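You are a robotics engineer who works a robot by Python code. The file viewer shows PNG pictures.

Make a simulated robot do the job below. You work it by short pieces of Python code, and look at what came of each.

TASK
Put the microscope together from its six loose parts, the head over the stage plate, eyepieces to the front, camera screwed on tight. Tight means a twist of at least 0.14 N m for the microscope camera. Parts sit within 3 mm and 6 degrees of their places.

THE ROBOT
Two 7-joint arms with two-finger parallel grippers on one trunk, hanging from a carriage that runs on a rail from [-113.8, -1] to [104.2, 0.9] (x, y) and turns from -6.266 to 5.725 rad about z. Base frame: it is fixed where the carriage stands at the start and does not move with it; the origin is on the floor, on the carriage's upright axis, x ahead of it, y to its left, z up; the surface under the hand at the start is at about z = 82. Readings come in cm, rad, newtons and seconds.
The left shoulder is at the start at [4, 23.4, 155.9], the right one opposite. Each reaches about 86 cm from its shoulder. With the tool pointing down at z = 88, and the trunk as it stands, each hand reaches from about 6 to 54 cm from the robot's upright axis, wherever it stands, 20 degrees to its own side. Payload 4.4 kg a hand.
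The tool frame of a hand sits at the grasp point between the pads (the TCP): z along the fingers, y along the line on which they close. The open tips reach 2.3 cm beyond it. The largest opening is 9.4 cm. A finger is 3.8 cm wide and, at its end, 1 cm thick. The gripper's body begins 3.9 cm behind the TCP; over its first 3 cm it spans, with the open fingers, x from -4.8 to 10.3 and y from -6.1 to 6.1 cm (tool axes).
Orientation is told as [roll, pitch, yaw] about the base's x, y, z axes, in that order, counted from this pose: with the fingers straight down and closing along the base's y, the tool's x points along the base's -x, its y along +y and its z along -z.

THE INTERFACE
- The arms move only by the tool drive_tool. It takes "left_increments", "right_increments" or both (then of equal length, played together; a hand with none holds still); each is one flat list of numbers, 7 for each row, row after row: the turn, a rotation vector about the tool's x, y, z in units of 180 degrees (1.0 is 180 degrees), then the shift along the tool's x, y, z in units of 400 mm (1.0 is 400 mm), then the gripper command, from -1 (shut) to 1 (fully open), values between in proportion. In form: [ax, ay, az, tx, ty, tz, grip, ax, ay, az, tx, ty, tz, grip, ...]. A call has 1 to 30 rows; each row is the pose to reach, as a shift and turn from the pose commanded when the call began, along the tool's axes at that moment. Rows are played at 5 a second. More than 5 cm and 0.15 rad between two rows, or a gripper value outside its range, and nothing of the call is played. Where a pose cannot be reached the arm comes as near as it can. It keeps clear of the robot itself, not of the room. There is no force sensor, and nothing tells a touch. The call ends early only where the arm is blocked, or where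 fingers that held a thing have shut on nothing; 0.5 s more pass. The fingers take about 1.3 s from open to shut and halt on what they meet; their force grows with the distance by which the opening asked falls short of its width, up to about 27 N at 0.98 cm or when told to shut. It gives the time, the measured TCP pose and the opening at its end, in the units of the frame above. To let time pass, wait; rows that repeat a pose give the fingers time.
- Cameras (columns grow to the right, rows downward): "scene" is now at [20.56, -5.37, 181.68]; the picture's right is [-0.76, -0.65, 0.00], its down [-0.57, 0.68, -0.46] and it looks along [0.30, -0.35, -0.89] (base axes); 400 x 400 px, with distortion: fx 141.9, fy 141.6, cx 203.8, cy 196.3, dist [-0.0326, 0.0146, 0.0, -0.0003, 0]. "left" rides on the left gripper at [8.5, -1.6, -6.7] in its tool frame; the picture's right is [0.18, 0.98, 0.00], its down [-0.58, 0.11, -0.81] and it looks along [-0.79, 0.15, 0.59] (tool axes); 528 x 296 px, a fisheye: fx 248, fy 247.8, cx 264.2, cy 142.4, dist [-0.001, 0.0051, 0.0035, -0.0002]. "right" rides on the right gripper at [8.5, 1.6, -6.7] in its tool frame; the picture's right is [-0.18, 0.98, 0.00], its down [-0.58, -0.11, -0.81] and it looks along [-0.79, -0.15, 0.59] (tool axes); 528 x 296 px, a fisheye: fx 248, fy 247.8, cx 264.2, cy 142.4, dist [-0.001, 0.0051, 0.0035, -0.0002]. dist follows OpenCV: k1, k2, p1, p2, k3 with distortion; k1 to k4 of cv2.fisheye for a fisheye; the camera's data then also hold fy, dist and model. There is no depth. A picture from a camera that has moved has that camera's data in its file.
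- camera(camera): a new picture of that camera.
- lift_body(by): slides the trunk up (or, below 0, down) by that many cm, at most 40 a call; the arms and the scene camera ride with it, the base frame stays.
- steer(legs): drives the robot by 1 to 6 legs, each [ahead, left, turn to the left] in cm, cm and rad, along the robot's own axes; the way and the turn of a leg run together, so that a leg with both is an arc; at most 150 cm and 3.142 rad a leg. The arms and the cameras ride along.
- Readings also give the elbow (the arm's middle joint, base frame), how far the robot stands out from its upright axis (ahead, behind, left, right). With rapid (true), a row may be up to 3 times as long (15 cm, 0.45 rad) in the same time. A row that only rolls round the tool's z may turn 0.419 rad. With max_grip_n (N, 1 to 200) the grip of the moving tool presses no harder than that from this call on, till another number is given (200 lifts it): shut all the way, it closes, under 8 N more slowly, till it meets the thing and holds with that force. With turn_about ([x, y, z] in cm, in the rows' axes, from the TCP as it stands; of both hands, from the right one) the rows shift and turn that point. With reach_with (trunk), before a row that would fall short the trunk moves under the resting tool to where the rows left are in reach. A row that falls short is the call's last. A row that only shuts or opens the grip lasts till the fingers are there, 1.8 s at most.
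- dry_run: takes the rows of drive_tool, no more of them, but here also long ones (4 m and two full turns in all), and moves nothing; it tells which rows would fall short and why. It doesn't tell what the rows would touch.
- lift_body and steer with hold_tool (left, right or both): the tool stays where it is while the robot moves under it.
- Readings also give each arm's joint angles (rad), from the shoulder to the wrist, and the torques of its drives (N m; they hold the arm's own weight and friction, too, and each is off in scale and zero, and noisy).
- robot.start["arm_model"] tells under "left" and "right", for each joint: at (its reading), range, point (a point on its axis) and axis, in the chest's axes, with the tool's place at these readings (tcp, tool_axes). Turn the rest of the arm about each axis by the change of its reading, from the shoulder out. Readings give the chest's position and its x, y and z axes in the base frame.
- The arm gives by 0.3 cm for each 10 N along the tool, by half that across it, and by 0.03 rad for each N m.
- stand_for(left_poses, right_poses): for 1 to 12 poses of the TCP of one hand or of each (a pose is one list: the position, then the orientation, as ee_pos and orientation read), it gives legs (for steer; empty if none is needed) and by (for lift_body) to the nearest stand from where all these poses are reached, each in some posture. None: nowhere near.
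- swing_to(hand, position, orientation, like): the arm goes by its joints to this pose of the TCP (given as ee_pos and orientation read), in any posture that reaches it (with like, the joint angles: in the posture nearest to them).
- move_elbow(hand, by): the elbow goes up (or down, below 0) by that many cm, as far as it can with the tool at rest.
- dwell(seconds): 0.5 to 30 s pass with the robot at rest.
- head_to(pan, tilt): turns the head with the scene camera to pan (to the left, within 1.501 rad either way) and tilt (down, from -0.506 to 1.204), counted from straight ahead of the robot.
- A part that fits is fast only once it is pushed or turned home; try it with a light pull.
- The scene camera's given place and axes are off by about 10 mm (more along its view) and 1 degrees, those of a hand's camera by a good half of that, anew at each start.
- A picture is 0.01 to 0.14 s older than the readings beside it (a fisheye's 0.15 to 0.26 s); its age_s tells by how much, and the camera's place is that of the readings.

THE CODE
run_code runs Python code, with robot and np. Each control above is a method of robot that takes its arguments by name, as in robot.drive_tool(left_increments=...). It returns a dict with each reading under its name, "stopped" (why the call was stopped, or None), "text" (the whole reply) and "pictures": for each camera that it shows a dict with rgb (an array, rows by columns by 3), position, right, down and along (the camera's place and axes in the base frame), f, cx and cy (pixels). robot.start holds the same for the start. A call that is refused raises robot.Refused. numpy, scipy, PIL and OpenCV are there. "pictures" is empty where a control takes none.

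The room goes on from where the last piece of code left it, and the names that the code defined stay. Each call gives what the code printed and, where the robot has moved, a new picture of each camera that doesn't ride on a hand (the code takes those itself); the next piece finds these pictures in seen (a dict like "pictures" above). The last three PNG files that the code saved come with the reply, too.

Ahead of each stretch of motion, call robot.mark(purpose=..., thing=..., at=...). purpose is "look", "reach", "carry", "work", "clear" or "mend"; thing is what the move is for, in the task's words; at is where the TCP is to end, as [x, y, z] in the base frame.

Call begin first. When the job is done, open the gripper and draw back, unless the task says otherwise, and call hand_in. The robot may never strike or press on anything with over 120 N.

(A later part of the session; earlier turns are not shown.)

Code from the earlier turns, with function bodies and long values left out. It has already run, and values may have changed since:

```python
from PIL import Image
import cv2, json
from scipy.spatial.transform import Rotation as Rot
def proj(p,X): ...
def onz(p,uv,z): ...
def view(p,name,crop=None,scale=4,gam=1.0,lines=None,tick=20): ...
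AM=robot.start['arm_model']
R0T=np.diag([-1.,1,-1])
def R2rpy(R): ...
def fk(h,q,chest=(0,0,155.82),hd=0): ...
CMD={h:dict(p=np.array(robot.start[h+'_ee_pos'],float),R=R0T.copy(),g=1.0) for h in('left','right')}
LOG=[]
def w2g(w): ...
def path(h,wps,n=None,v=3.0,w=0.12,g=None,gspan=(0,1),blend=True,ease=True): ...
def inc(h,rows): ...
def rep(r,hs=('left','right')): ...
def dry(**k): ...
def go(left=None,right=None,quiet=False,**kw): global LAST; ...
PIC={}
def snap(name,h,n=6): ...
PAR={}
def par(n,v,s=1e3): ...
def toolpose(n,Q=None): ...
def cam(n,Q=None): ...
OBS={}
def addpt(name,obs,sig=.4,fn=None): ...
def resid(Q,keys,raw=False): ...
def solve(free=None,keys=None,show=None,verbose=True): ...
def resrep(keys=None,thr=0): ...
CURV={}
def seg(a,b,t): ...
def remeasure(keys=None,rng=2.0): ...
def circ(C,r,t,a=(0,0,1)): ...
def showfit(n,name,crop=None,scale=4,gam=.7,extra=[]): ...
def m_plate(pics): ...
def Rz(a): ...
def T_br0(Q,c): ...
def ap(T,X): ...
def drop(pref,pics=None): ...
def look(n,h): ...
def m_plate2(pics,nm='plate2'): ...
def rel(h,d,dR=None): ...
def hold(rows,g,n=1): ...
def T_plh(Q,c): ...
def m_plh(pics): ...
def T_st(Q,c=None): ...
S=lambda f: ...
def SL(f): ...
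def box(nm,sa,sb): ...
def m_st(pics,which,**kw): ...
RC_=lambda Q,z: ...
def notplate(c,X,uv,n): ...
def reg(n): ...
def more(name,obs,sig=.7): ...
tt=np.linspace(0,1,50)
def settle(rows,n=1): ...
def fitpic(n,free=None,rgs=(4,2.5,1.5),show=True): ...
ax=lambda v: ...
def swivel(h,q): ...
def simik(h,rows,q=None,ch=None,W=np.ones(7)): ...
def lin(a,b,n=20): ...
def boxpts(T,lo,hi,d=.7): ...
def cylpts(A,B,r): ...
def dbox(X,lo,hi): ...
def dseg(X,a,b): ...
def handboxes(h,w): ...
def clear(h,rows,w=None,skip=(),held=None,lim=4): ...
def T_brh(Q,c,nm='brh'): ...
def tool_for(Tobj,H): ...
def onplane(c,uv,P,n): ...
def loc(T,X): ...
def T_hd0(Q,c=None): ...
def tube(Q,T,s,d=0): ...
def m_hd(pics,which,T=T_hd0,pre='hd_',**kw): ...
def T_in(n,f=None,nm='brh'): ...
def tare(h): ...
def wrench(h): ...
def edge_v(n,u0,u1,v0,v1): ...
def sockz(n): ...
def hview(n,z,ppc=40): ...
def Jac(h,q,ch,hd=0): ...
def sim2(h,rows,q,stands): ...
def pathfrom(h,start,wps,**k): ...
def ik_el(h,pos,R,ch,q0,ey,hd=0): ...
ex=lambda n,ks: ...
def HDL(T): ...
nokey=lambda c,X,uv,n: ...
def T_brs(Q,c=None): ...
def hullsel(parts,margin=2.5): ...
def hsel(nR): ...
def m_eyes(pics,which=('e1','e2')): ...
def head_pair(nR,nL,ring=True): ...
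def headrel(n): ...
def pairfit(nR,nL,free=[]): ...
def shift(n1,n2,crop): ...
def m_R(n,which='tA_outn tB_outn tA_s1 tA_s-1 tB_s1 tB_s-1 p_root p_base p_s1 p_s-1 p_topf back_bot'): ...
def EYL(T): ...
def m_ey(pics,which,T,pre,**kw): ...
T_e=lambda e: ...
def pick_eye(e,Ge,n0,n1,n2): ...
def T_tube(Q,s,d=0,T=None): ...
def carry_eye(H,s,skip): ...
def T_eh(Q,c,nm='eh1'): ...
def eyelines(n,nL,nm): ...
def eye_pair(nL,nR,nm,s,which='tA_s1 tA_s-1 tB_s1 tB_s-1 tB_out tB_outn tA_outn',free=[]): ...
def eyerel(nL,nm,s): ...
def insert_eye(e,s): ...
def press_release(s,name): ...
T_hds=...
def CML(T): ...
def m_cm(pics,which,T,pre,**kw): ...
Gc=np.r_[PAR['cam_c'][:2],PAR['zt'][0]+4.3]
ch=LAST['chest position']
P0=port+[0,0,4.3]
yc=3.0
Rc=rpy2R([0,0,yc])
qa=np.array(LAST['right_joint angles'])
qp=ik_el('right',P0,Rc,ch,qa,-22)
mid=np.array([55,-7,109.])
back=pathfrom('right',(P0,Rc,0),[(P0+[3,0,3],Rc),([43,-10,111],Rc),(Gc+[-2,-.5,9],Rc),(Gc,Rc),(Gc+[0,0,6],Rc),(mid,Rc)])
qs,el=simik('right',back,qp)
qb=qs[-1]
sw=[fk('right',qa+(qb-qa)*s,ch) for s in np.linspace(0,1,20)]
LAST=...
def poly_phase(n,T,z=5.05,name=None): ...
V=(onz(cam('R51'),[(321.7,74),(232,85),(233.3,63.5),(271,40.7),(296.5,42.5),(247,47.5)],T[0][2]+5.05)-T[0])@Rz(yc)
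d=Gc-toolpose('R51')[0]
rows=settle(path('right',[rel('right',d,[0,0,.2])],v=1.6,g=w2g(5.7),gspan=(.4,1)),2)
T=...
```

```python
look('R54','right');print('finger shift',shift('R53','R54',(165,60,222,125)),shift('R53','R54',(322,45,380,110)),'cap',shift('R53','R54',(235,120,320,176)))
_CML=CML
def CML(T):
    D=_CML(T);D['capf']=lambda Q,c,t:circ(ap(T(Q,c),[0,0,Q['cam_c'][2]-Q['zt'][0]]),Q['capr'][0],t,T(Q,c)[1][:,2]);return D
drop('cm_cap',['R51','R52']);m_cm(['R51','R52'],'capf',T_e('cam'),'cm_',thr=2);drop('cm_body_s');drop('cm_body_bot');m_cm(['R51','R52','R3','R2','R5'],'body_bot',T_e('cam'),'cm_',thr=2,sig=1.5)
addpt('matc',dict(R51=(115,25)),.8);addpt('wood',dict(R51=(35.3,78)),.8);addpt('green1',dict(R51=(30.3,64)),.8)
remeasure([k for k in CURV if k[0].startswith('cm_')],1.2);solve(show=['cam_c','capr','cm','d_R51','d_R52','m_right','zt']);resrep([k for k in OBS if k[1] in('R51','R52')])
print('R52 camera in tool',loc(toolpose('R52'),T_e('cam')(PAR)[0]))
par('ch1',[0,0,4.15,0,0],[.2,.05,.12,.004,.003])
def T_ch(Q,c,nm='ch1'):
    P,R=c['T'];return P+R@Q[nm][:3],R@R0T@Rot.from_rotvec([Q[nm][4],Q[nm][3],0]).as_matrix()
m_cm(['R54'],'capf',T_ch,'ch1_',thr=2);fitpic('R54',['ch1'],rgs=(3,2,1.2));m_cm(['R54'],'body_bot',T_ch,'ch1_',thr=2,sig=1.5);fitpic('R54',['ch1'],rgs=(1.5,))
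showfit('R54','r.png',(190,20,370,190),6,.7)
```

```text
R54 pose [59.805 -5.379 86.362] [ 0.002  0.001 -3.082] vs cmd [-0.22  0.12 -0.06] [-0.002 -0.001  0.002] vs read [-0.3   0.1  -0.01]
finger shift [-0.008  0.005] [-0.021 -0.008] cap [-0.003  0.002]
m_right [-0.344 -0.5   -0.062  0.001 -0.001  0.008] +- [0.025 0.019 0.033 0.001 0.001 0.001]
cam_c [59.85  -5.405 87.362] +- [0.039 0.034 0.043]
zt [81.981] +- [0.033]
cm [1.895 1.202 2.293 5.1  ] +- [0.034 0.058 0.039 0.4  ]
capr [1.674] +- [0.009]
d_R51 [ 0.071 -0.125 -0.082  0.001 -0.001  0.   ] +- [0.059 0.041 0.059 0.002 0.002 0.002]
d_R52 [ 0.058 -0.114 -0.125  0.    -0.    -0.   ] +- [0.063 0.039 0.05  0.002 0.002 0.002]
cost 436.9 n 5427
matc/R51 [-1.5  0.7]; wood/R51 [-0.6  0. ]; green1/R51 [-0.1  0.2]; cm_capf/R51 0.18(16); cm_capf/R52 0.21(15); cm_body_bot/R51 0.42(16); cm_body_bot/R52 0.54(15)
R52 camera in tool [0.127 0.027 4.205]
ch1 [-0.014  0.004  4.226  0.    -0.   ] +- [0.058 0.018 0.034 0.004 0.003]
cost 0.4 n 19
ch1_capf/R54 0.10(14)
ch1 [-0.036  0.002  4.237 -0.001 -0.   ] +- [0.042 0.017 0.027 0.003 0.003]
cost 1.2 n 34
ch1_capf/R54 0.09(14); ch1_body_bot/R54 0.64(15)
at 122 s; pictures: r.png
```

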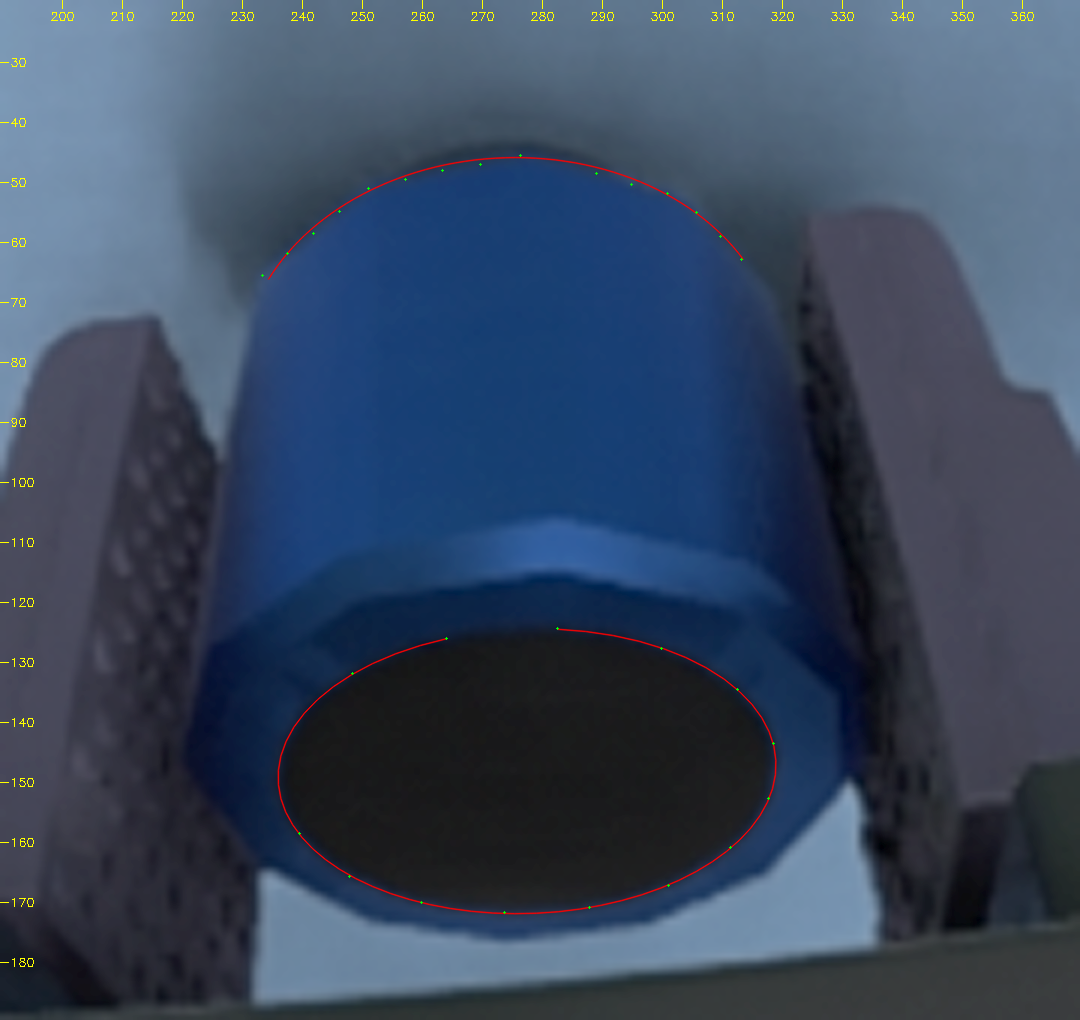

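```python
Tp=T_hds(PAR);port=ap(Tp,[0,PAR['port'][0],PAR['port'][1]]);axp=Tp[1][:,2]
CH=(PAR['ch1'][:3].copy(),R0T.copy());CMP=np.vstack([cylpts([0,0,0],[0,0,1.2],1.9),cylpts([0,0,1.2],[0,0,5.4],2.4)])
Rp=Rot.from_rotvec([*PAR['hds2'][3:5],0]).as_matrix()@Rz(3.2)
prec=tool_for((port+axp*.9,Rp),CH);c=CMD['right']
rows=[(c['p'],c['R'],-1.)]+settle(path('right',[rel('right',[-1.5,-.4,8]),([45,-9.5,109.5],prec[1]),(prec[0]+[5,0,2.2],prec[1]),(prec[0]+[.1,-.15,0],prec[1])],v=2.6),2)
if clear('right',rows,w=4.8,skip=['cam'],held=ap(CH,CMP))>.6 and 'every row' in dry(right=rows)['text']:
    robot.mark(purpose='carry',thing='microscope camera',at=(prec[0]-axp*.9).tolist())
    r=go(right=rows);look('R55','right');look('L55','left')
    D=HDL(T_hds);E=CML(T_in('R55',T_ch,'ch1'))
    ln=lambda n:[(D[k](PAR,cam(n),tt),(255,255,0)) for k in('p_top','p_base','p_s1','p_s-1','tB_s1','tB_s-1')]+[(E[k](PAR,cam(n),tt),(0,255,255)) for k in('capf','nose_bot','body_bot')]
    view(cam('R55'),'r.png',None,3,.7,lines=ln('R55'));view(cam('L55'),'l.png',(195,30,285,130),9,.7,lines=ln('L55'),tick=10)
```

```text
27 rows; near: {('head', 'f-'): (2.4, 23), ('e2', 'f-'): (2.8, 22), ('head', 'held'): (0.7, 24), ('head', 'f+'): (2.8, 24), ('e1', 'f-'): (3.0, 26), ('e2', 'held'): (3.8, 21)} 
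 q end [-0.51  0.15 -0.6   2.35 -0.19 -1.85 -2.65] margin [0.64 0.23 1.96 0.16 2.67 0.03 0.22] elbow [  3. -27. 122.]
every row is in reach
t 127.1 stopped None chest [15.37, 0.13, 155.95]
right [30.44, -9.98, 111.63] [0.015, -0.001, -3.085] w 4.79 err [-0.06  0.04 -0.03] elbow [6.53, -30.44, 121.62] 
   q [-0.433, 0.251, -0.7, 2.353, -0.113, -1.874, -2.501] tau [-1.37, -1.9, -0.26, 6.72, -0.05, 0.04, 0.04]
R55 pose [ 30.374  -9.841 111.617] [ 0.016 -0.004 -3.083] vs cmd [-0.13  0.18 -0.05] [0.    0.    0.001] vs read [-0.07  0.14 -0.01]
L55 pose [ 31.768   9.537 112.375] [ 0.005 -0.801 -1.558] vs cmd [-0.03  0.04  0.38] [ 0.003 -0.003  0.002] vs read [-0.16  0.06  0.24]
at 127 s; pictures: scene, r.png, l.png
```

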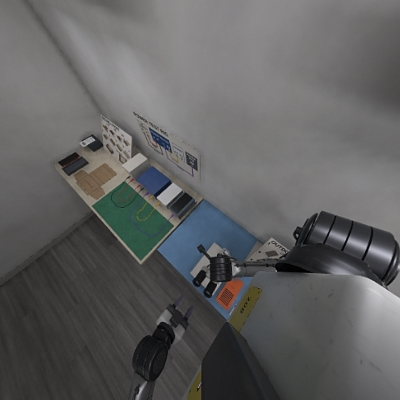

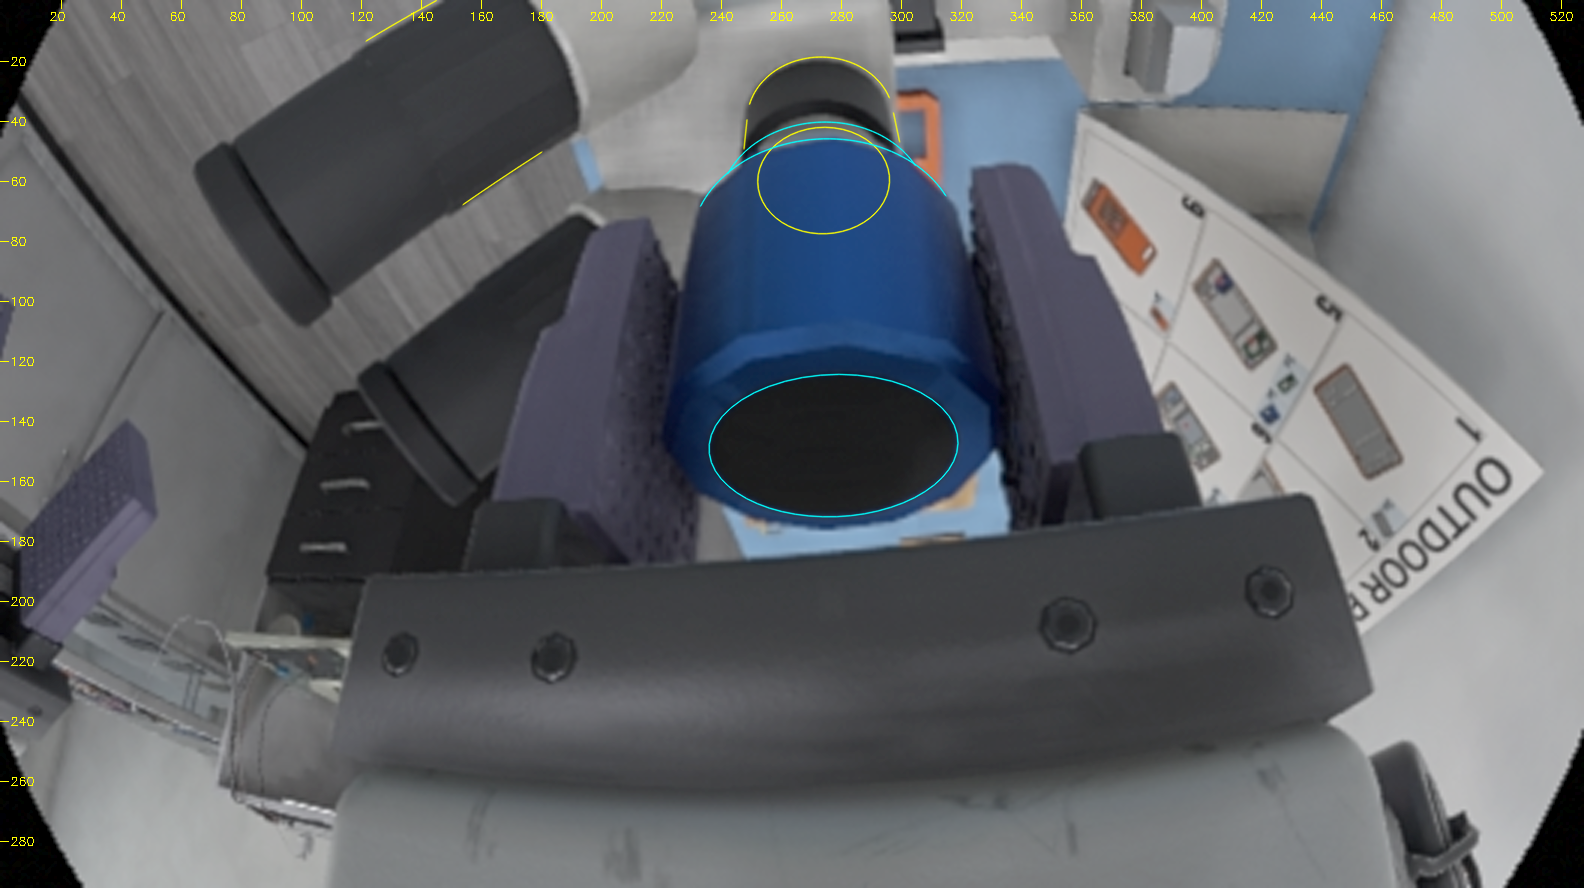

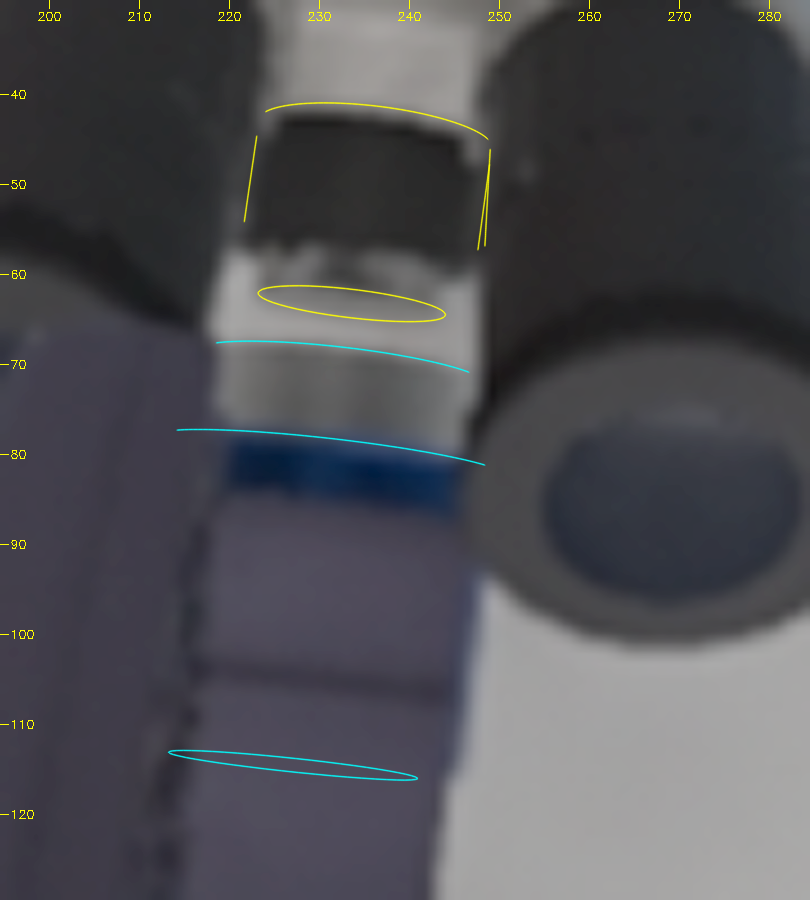

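```python
def cam_pair(nR,nL,nm,whichR='p_base p_root tB_s1 tB_s-1',nose=True):
    TC=T_in(nR,T_ch,nm);sel=hullsel(lambda c,n:[ap(TC(PAR,c),cylpts([0,0,1.2],[0,0,5.4],2.35))],2)
    m_hd([nR],whichR,T_hds,'hds_',thr=2,sel=sel);m_cm([nR],'capf',TC,nm+'_',thr=2)
    m_hd([nL],'p_base',T_hds,'hds_',thr=2,sel=lambda c,X,uv,n:(uv[:,0]>226)&(uv[:,0]<245));m_hd([nL],'tA_s1 tB_s-1',T_hds,'hds_',thr=2)
    m_cm([nL],'body_bot',TC,nm+'_',thr=2,sel=lambda c,X,uv,n:(uv[:,0]>223)&(uv[:,0]<243))
    pairfit(nR,nL,[nm]);return camrel(nR,nm)
def camrel(nR,nm):
    T=T_in(nR,T_ch,nm)(PAR,None);Tp=T_hds(PAR);e=loc(Tp,T[0])-[0,PAR['port'][0],PAR['port'][1]];print('nose over stub top',e,'axis',Tp[1].T@T[1][:,2],'in hand',PAR[nm],'tool-cmd',toolpose(nR)[0]-CMD['right']['p']);return e
e=cam_pair('R55','L55','ch1','p_base p_root p_s1 p_s-1 tB_s1 tB_s-1')
c=cam('L55');Tt=toolpose('R55');fe=[(ap(Tt,seg([sx*1.9,-3.5,2.2],[sx*1.9,-3.8,-2],tt)),(0,255,255)) for sx in(1,-1)]+[(ap(Tt,seg([-1.9,-3.3,2.3],[1.9,-3.3,2.3],tt)),(0,255,255))]
showfit('R55','r.png',(100,0,330,90),6,.6);showfit('L55','l.png',(180,10,300,130),8,.7,fe)
```

```text
hds_p_base/R55 0.10(16); hds_p_root/R55 0.12(11); hds_p_s1/R55 0.20(6); hds_p_s-1/R55 0.25(6); hds_tB_s1/R55 0.25(5); hds_tB_s-1/R55 0.13(6); ch1_capf/R55 0.18(14); hds_p_base/L55 0.07(10); hds_tA_s1/L55 0.06(6); hds_tB_s-1/L55 0.09(6); ch1_body_bot/L55 0.53(7)
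nose over stub top [ 0.032 -0.049  0.873] axis [0.002 0.001 1.   ] in hand [-0.046  0.003  4.248 -0.001 -0.   ] tool-cmd [-0.056  0.105 -0.016]
at 127 s; pictures: r.png, l.png
```

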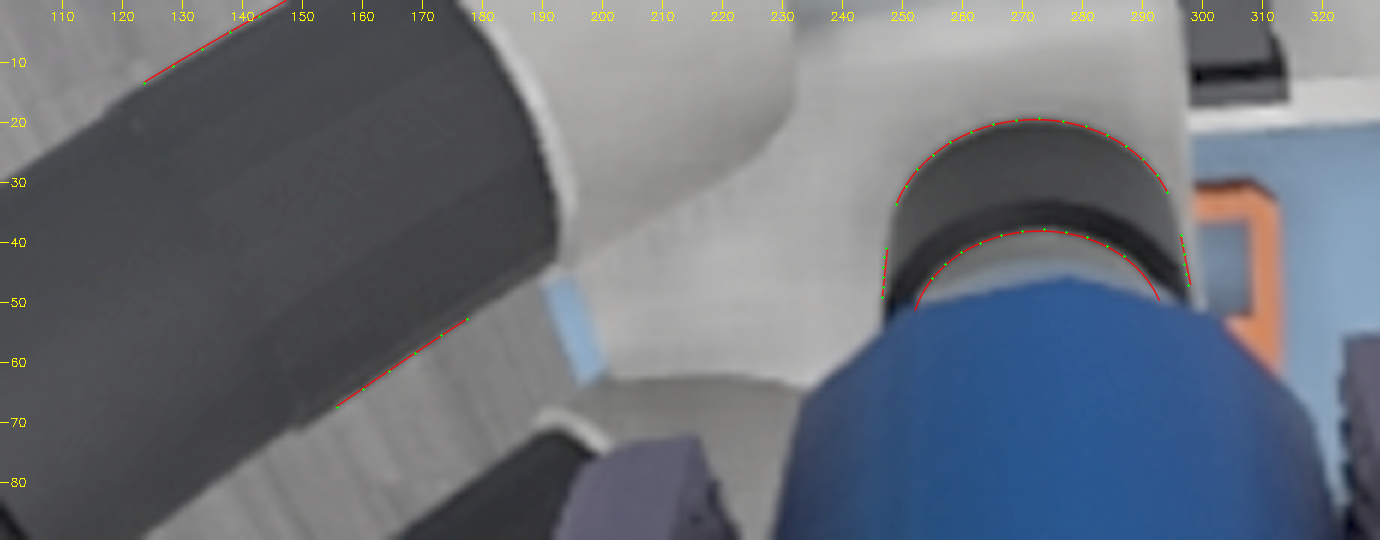

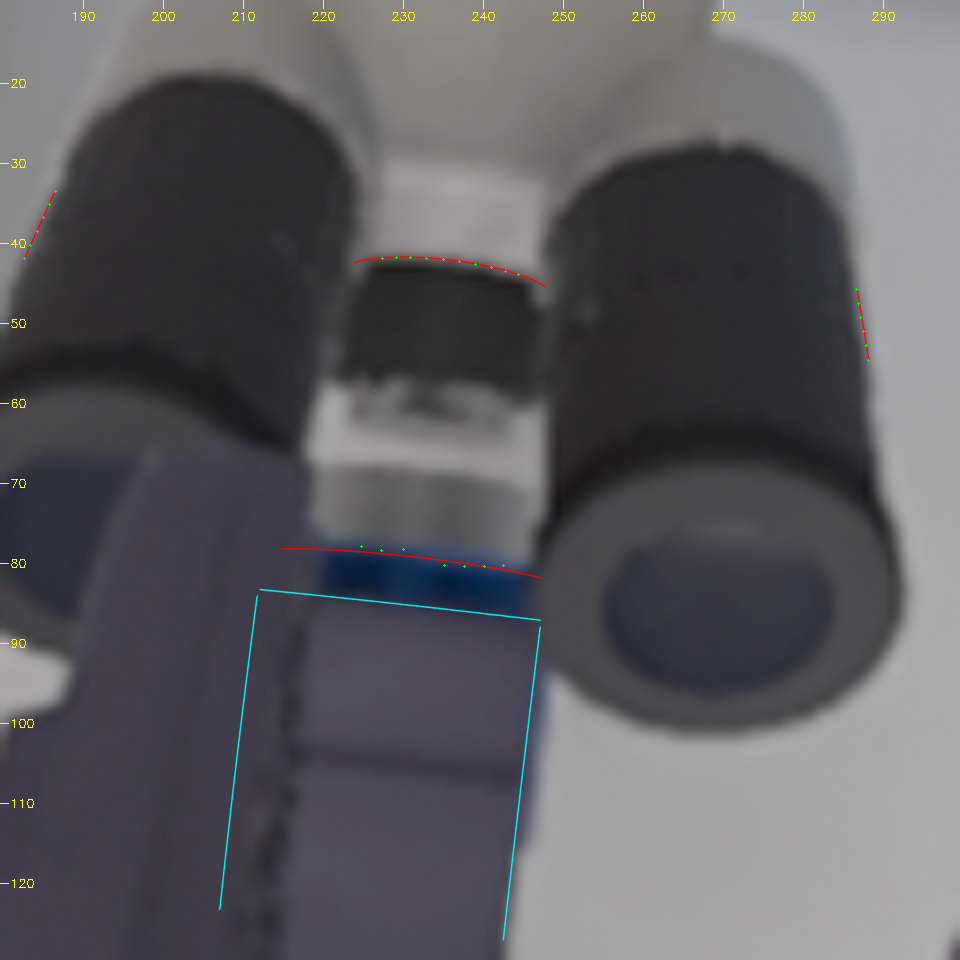

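```python
tare('right')
r=go(right=settle(path('right',[rel('right',Tp[1]@[-.02,.04,-1.15])],n=5),2));w=wrench('right');look('R56','right');look('L56','left')
e=cam_pair('R56','L56','ch1','p_base tB_s1 tB_s-1')
def duo(nR,nL):
    a=view(PIC[nL],None,(205,35,265,95),10,.7,tick=10);b=view(PIC[nR],None,(200,0,350,150),4,.6,tick=20);Image.fromarray(np.hstack([a,b])).save('duo.png')
duo('R56','L56')
```

```text
t 128.6 stopped None chest [15.38, 0.13, 155.98]
right [30.49, -9.95, 110.62] [0.014, -0.004, -3.086] w 4.72 err [0.01 0.05 0.11] elbow [5.96, -30.64, 121.58] 
   q [-0.443, 0.248, -0.691, 2.321, -0.115, -1.836, -2.506] tau [-1.95, -0.82, 0.02, 5.45, -0.13, 0.16, 0.09]
  on tool: F [0.7 1.2 4.6] M [-0.17  0.23  0.04]
R56 pose [ 30.24   -9.805 110.566] [ 0.013 -0.004 -3.084] vs cmd [-0.24  0.19  0.05] [ 0.003  0.001 -0.   ] vs read [-0.25  0.14 -0.05]
L56 pose [ 31.776   9.527 112.366] [ 0.005 -0.801 -1.559] vs cmd [-0.02  0.03  0.37] [ 0.003 -0.003  0.002] vs read [-0.16  0.05  0.24]
hds_p_base/R56 0.45(16); hds_tB_s1/R56 0.52(6); hds_tB_s-1/R56 0.22(6); ch1_capf/R56 0.26(14); hds_p_base/L56 0.20(10); hds_tA_s1/L56 0.10(6); hds_tB_s-1/L56 0.13(6); ch1_body_bot/L56 0.36(7)
nose over stub top [ 0.007  0.028 -0.157] axis [ 0.003 -0.001  1.   ] in hand [-0.056  0.002  4.261 -0.001  0.   ] tool-cmd [-0.045  0.135  0.117]
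at 129 s; pictures: scene, duo.png
```

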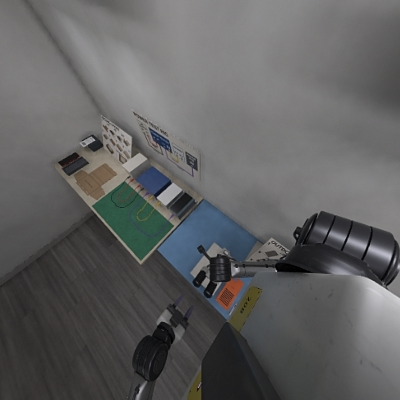

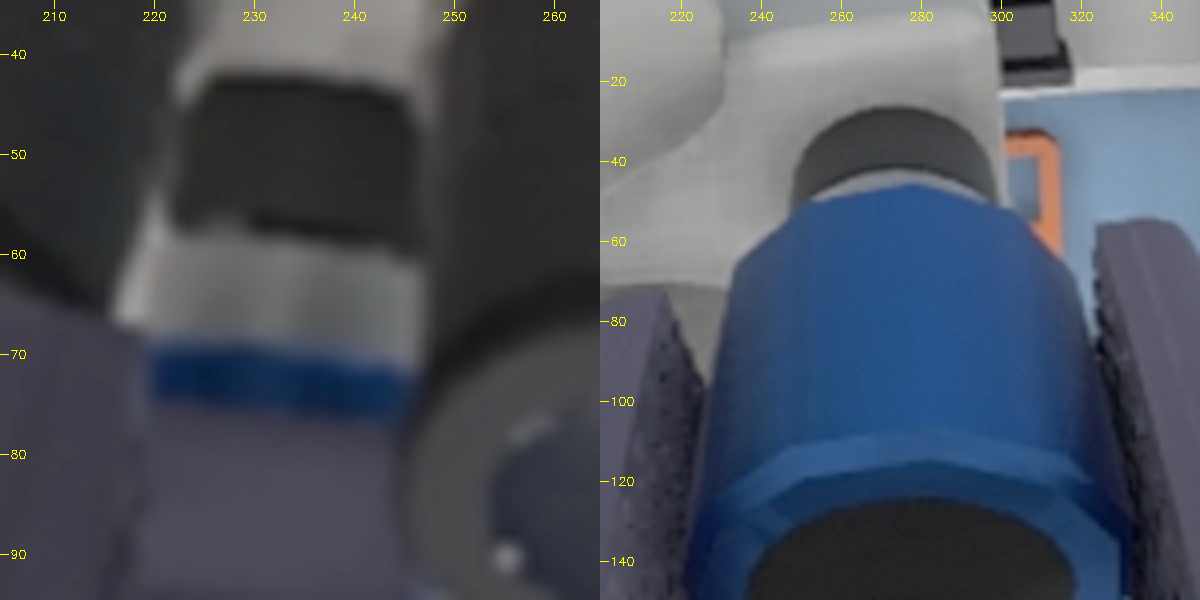

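```python
TURN=0.0
def rollrows(ang,step=.3,feed=0,g=None,hold=1):
    c=CMD['right'];n=max(1,int(np.ceil(abs(ang)/step)));g=c['g'] if g is None else g
    return settle([(c['p']+c['R'][:,2]*feed*(i+1)/n,c['R']@Rz(ang*(i+1)/n),g) for i in range(n)],hold)
def screw(ang,step=.3,feed=0,hold=1,**kw):
    global TURN
    rows=rollrows(ang,step,feed,hold=hold);d=robot.dry_run(right_increments=inc('right',rows))
    if 'every row' not in d['text']: print(d['text']);return None
    r=go(right=rows,**kw);TURN+=ang;w=wrench('right');print('  turned',round(TURN,2),'tau7',r['right_joint torques'][6],'out',r['stands out']);return r
robot.mark(purpose='work',thing='microscope camera',at=CMD['right']['p'].tolist())
print([k for k in robot.dry_run(right_increments=inc('right',rollrows(1.2)))])
r=screw(1.2,max_grip_n=6);look('R57','right');look('L57','left');duo('R57','L57')
print('in hand',shift('R56','R57',(240,100,320,130)))
```

```text
['stopped', 'text', 'every row is in reach', 'pictures']
t 129.9 stopped None chest [15.37, 0.13, 155.91]
right [30.34, -10.09, 110.63] [0.006, 0.01, 1.998] w 4.73 err [-0.14 -0.09  0.12] elbow [-1.21, -17.51, 125.18] 
   q [-0.672, -0.124, -0.405, 2.325, -0.356, -1.717, -1.794] tau [-3.41, -3.93, -2.12, 5.65, -0.23, 0.09, 0.07]
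  on tool: F [ 4.  -6.7  0.7] M [1.06 0.6  0.07]
  turned 1.2 tau7 0.07 out [26.7, 24.2, 56.3, 29.8]
R57 pose [ 30.279  -9.797 110.495] [0.007 0.009 1.999] vs cmd [-0.2   0.2  -0.02] [ 0.005  0.    -0.001] vs read [-0.06  0.29 -0.13]
L57 pose [ 31.758   9.527 112.356] [ 0.005 -0.801 -1.558] vs cmd [-0.04  0.03  0.36] [ 0.003 -0.003  0.002] vs read [-0.16  0.06  0.24]
in hand [0.821 0.526]
at 130 s; pictures: scene, duo.png
```

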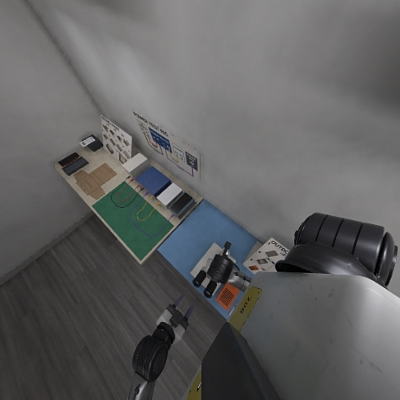

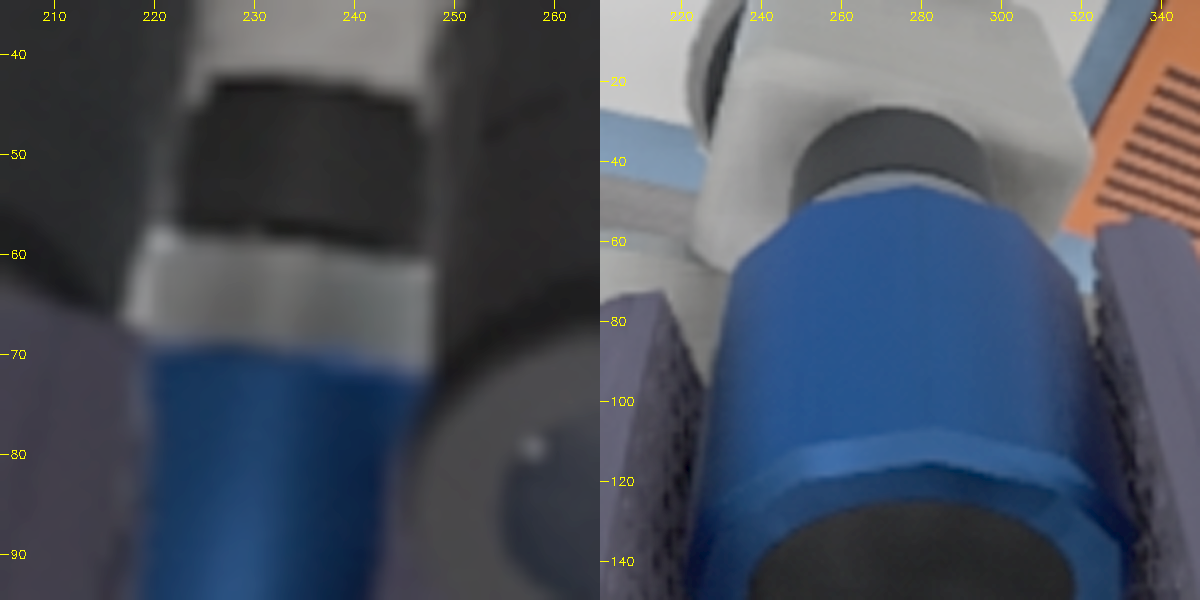

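```python
import inspect
print(CMD['right'], TURN)
print(LAST['text'])
duo('R57','L57')
```

```text
{'p': array([ 30.477,  -9.998, 110.513]), 'R': array([[ 0.416, -0.909, -0.002],
       [-0.909, -0.416, -0.016],
       [ 0.013,  0.009, -1.   ]]), 'g': -1.0} 1.2
clock: 129.9
left_ee_pos: [31.92, 9.47, 112.12]
left_orientation: [0.006, -0.802, -1.559]
left_width: 4.47
left_joint angles: [-0.264, 0.782, -0.817, 2.297, 0.777, -0.855, -0.731]
left_joint torques: [0.9, 5.7, 2.23, 9.78, 0.24, 0.48, 0.01]
left_elbow: [14.17, 48.29, 128.16]
right_ee_pos: [30.34, -10.09, 110.63]
right_orientation: [0.006, 0.01, 1.998]
right_width: 4.73
right_joint angles: [-0.672, -0.124, -0.405, 2.325, -0.356, -1.717, -1.794]
right_joint torques: [-3.41, -3.93, -2.12, 5.65, -0.23, 0.09, 0.07]
right_elbow: [-1.21, -17.51, 125.18]
right joints allow a turn about the tool's z of: [0.0, -3.491]
trunk travel left (down, up): [-69.6, 7.4]
robot x, y, heading: [15.3, 0.59, -0.004]
stands out: [26.7, 24.2, 56.3, 29.8]
chest position: [15.37, 0.13, 155.91]
chest axes: [[1.0, 0.0005, 0.0], [-0.0005, 1.0, -0.0001], [0.0, 0.0001, 1.0]]
head pan, tilt: [-0.867, 1.094]
at 130 s; pictures: duo.png
```

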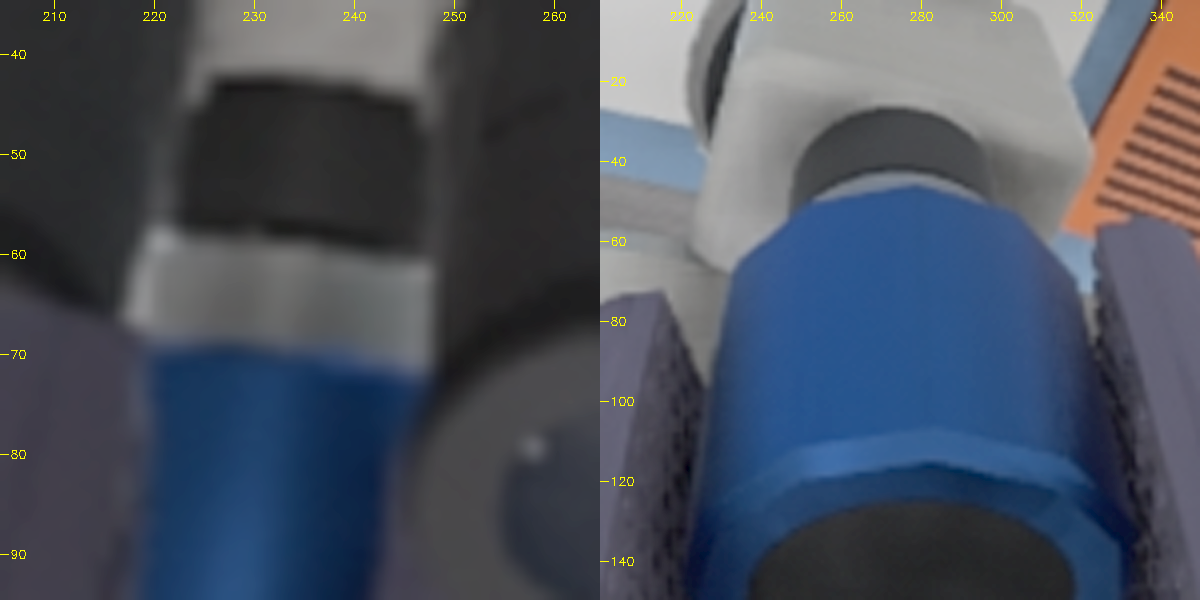

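```python
for a in (1.5,3.0,4.2):
    rows=rollrows(a,.3,0,hold=1)
    d=robot.dry_run(right_increments=inc('right',rows));print(a,d['text'])
qs,els=simik('right',rollrows(4.2,.3,0,hold=0))
print(np.c_[qs.round(2),els.round(1)])
for c,r in LOG[-8:]:
    print(r['clock'],r.get("right joints allow a turn about the tool's z of"),r['right_joint angles'],r['right_elbow'],r['left_elbow'],r['right_joint torques'])
print(AM['right']['range'])
```

```text
1.5 every row is in reach
3.0 every row is in reach
4.2 every row is in reach
[[ -0.71  -0.22  -0.35   2.32  -0.41  -1.67  -1.63  -1.9  -14.   126.4 ]
 [ -0.74  -0.32  -0.29   2.32  -0.45  -1.62  -1.46  -2.2  -10.5  127.9 ]
 [ -0.74  -0.32  -0.29   2.32  -0.45  -1.62  -1.18  -2.2  -10.5  127.9 ]
 [ -0.74  -0.32  -0.29   2.32  -0.45  -1.62  -0.9   -2.2  -10.5  127.9 ]
 [ -0.74  -0.32  -0.29   2.32  -0.45  -1.62  -0.62  -2.2  -10.5  127.9 ]
 [ -0.74  -0.32  -0.29   2.32  -0.45  -1.62  -0.34  -2.2  -10.5  127.9 ]
 [ -0.74  -0.32  -0.29   2.32  -0.45  -1.62  -0.06  -2.2  -10.5  127.9 ]
 [ -0.74  -0.32  -0.29   2.32  -0.45  -1.62   0.22  -2.2  -10.5  127.9 ]
 [ -0.74  -0.32  -0.29   2.32  -0.45  -1.62   0.5   -2.2  -10.5  127.9 ]
 [ -0.74  -0.32  -0.29   2.32  -0.45  -1.62   0.78  -2.2  -10.5  127.9 ]
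 [ -0.74  -0.32  -0.29   2.32  -0.45  -1.62   1.06  -2.2  -10.5  127.9 ]
 [ -0.74  -0.32  -0.29   2.32  -0.45  -1.62   1.34  -2.2  -10.5  127.9 ]
 [ -0.74  -0.32  -0.29   2.32  -0.45  -1.62   1.62  -2.2  -10.5  127.9 ]
 [ -0.74  -0.32  -0.29   2.32  -0.45  -1.62   1.9   -2.2  -10.5  127.9 ]
 [ -0.74  -0.32  -0.29   2.32  -0.45  -1.62   2.18  -2.2  -10.5  127.9 ]]
110.6 None [-0.473, 0.335, -0.621, 2.436, -0.03, -1.859, -0.894] [5.25, -34.07, 122.72] [15.41, 38.51, 121.75] [-2.09, 0.08, 0.34, 6.41, -0.11, 0.16, 0.09]
113.0 None [-0.473, 0.335, -0.621, 2.436, -0.03, -1.859, -0.894] [5.25, -34.07, 122.72] [14.24, 48.25, 128.15] [-1.87, 0.0, 0.62, 6.51, -0.05, 0.11, 0.09]
118.4 [0.175, -0.873] [0.295, -0.148, -0.353, 0.878, -0.037, -1.21, -2.604] [32.9, -16.82, 121.33] [14.17, 48.29, 128.16] [12.86, -6.04, 0.27, 5.87, -0.11, 0.06, 0.09]
120.0 [0.698, -0.349] [0.414, -0.171, -0.4, 0.531, 0.014, -0.974, -2.775] [36.67, -16.1, 123.47] [14.17, 48.29, 128.16] [14.65, -6.81, 0.56, 4.55, -0.19, 0.02, 0.12]
121.5 [0.698, -0.349] [0.419, -0.171, -0.398, 0.522, 0.016, -0.972, -2.777] [36.91, -15.64, 123.36] [14.17, 48.29, 128.16] [14.49, -6.69, 0.6, 4.31, -0.1, 0.2, 0.08]
127.1 [1.222, -2.269] [-0.433, 0.251, -0.7, 2.353, -0.113, -1.874, -2.501] [6.53, -30.44, 121.62] [14.17, 48.29, 128.16] [-1.37, -1.9, -0.26, 6.72, -0.05, 0.04, 0.04]
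128.6 [1.222, -2.269] [-0.443, 0.248, -0.691, 2.321, -0.115, -1.836, -2.506] [5.96, -30.64, 121.58] [14.17, 48.29, 128.16] [-1.95, -0.82, 0.02, 5.45, -0.13, 0.16, 0.09]
129.9 [0.0, -3.491] [-0.672, -0.124, -0.405, 2.325, -0.356, -1.717, -1.794] [-1.21, -17.51, 125.18] [14.17, 48.29, 128.16] [-3.41, -3.93, -2.12, 5.65, -0.23, 0.09, 0.07]
[[-1.15192, 2.96706], [-0.40143, 2.56563], [-2.56563, 2.56563], [0.03491, 2.51327], [-2.86234, 2.86234], [-2.00713, 2.00713], [-3.00197, 3.00197]]
at 130 s; pictures: scene
```

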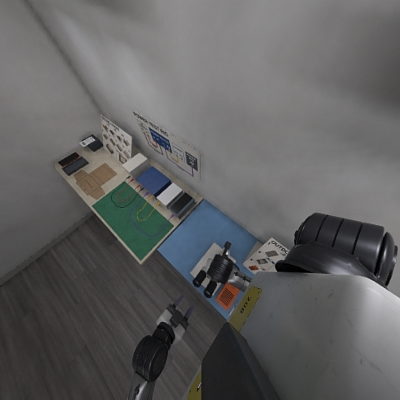

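```python
robot.mark(purpose='work',thing='microscope camera',at=CMD['right']['p'].round(1).tolist())
r=screw(1.5,step=.3,feed=0.03,hold=1)
print(r["right joints allow a turn about the tool's z of"],r['right_joint torques'])
snap('R58','right');snap('L58','left')
print('slip',shift('R56','R58',(240,100,320,130)),'left nose',shift('L56','L58',(218,52,250,76)),'left port',shift('L56','L58',(220,35,250,50)))
duo('R58','L58')
```

```text
t 131.3 stopped None chest [15.48, 0.22, 155.93]
right [30.3, -10.05, 110.62] [-0.01, 0.013, 0.501] w 4.73 err [-0.18 -0.05  0.14] elbow [-1.34, -17.42, 125.12] 
   q [-0.668, -0.124, -0.403, 2.32, -0.356, -1.721, -0.297] tau [-3.1, -3.65, -1.11, 5.95, -0.66, 0.67, 0.13]
  on tool: F [ 3.  -4.6  2.2] M [1.01 1.03 0.13]
  turned 2.7 tau7 0.13 out [26.7, 24.1, 56.3, 29.8]
[0.0, -5.061] [-3.1, -3.65, -1.11, 5.95, -0.66, 0.67, 0.13]
slip [-2.911  0.963] left nose [1.842 0.42 ] left port [0.705 0.59 ]
at 131 s; pictures: scene, duo.png
```

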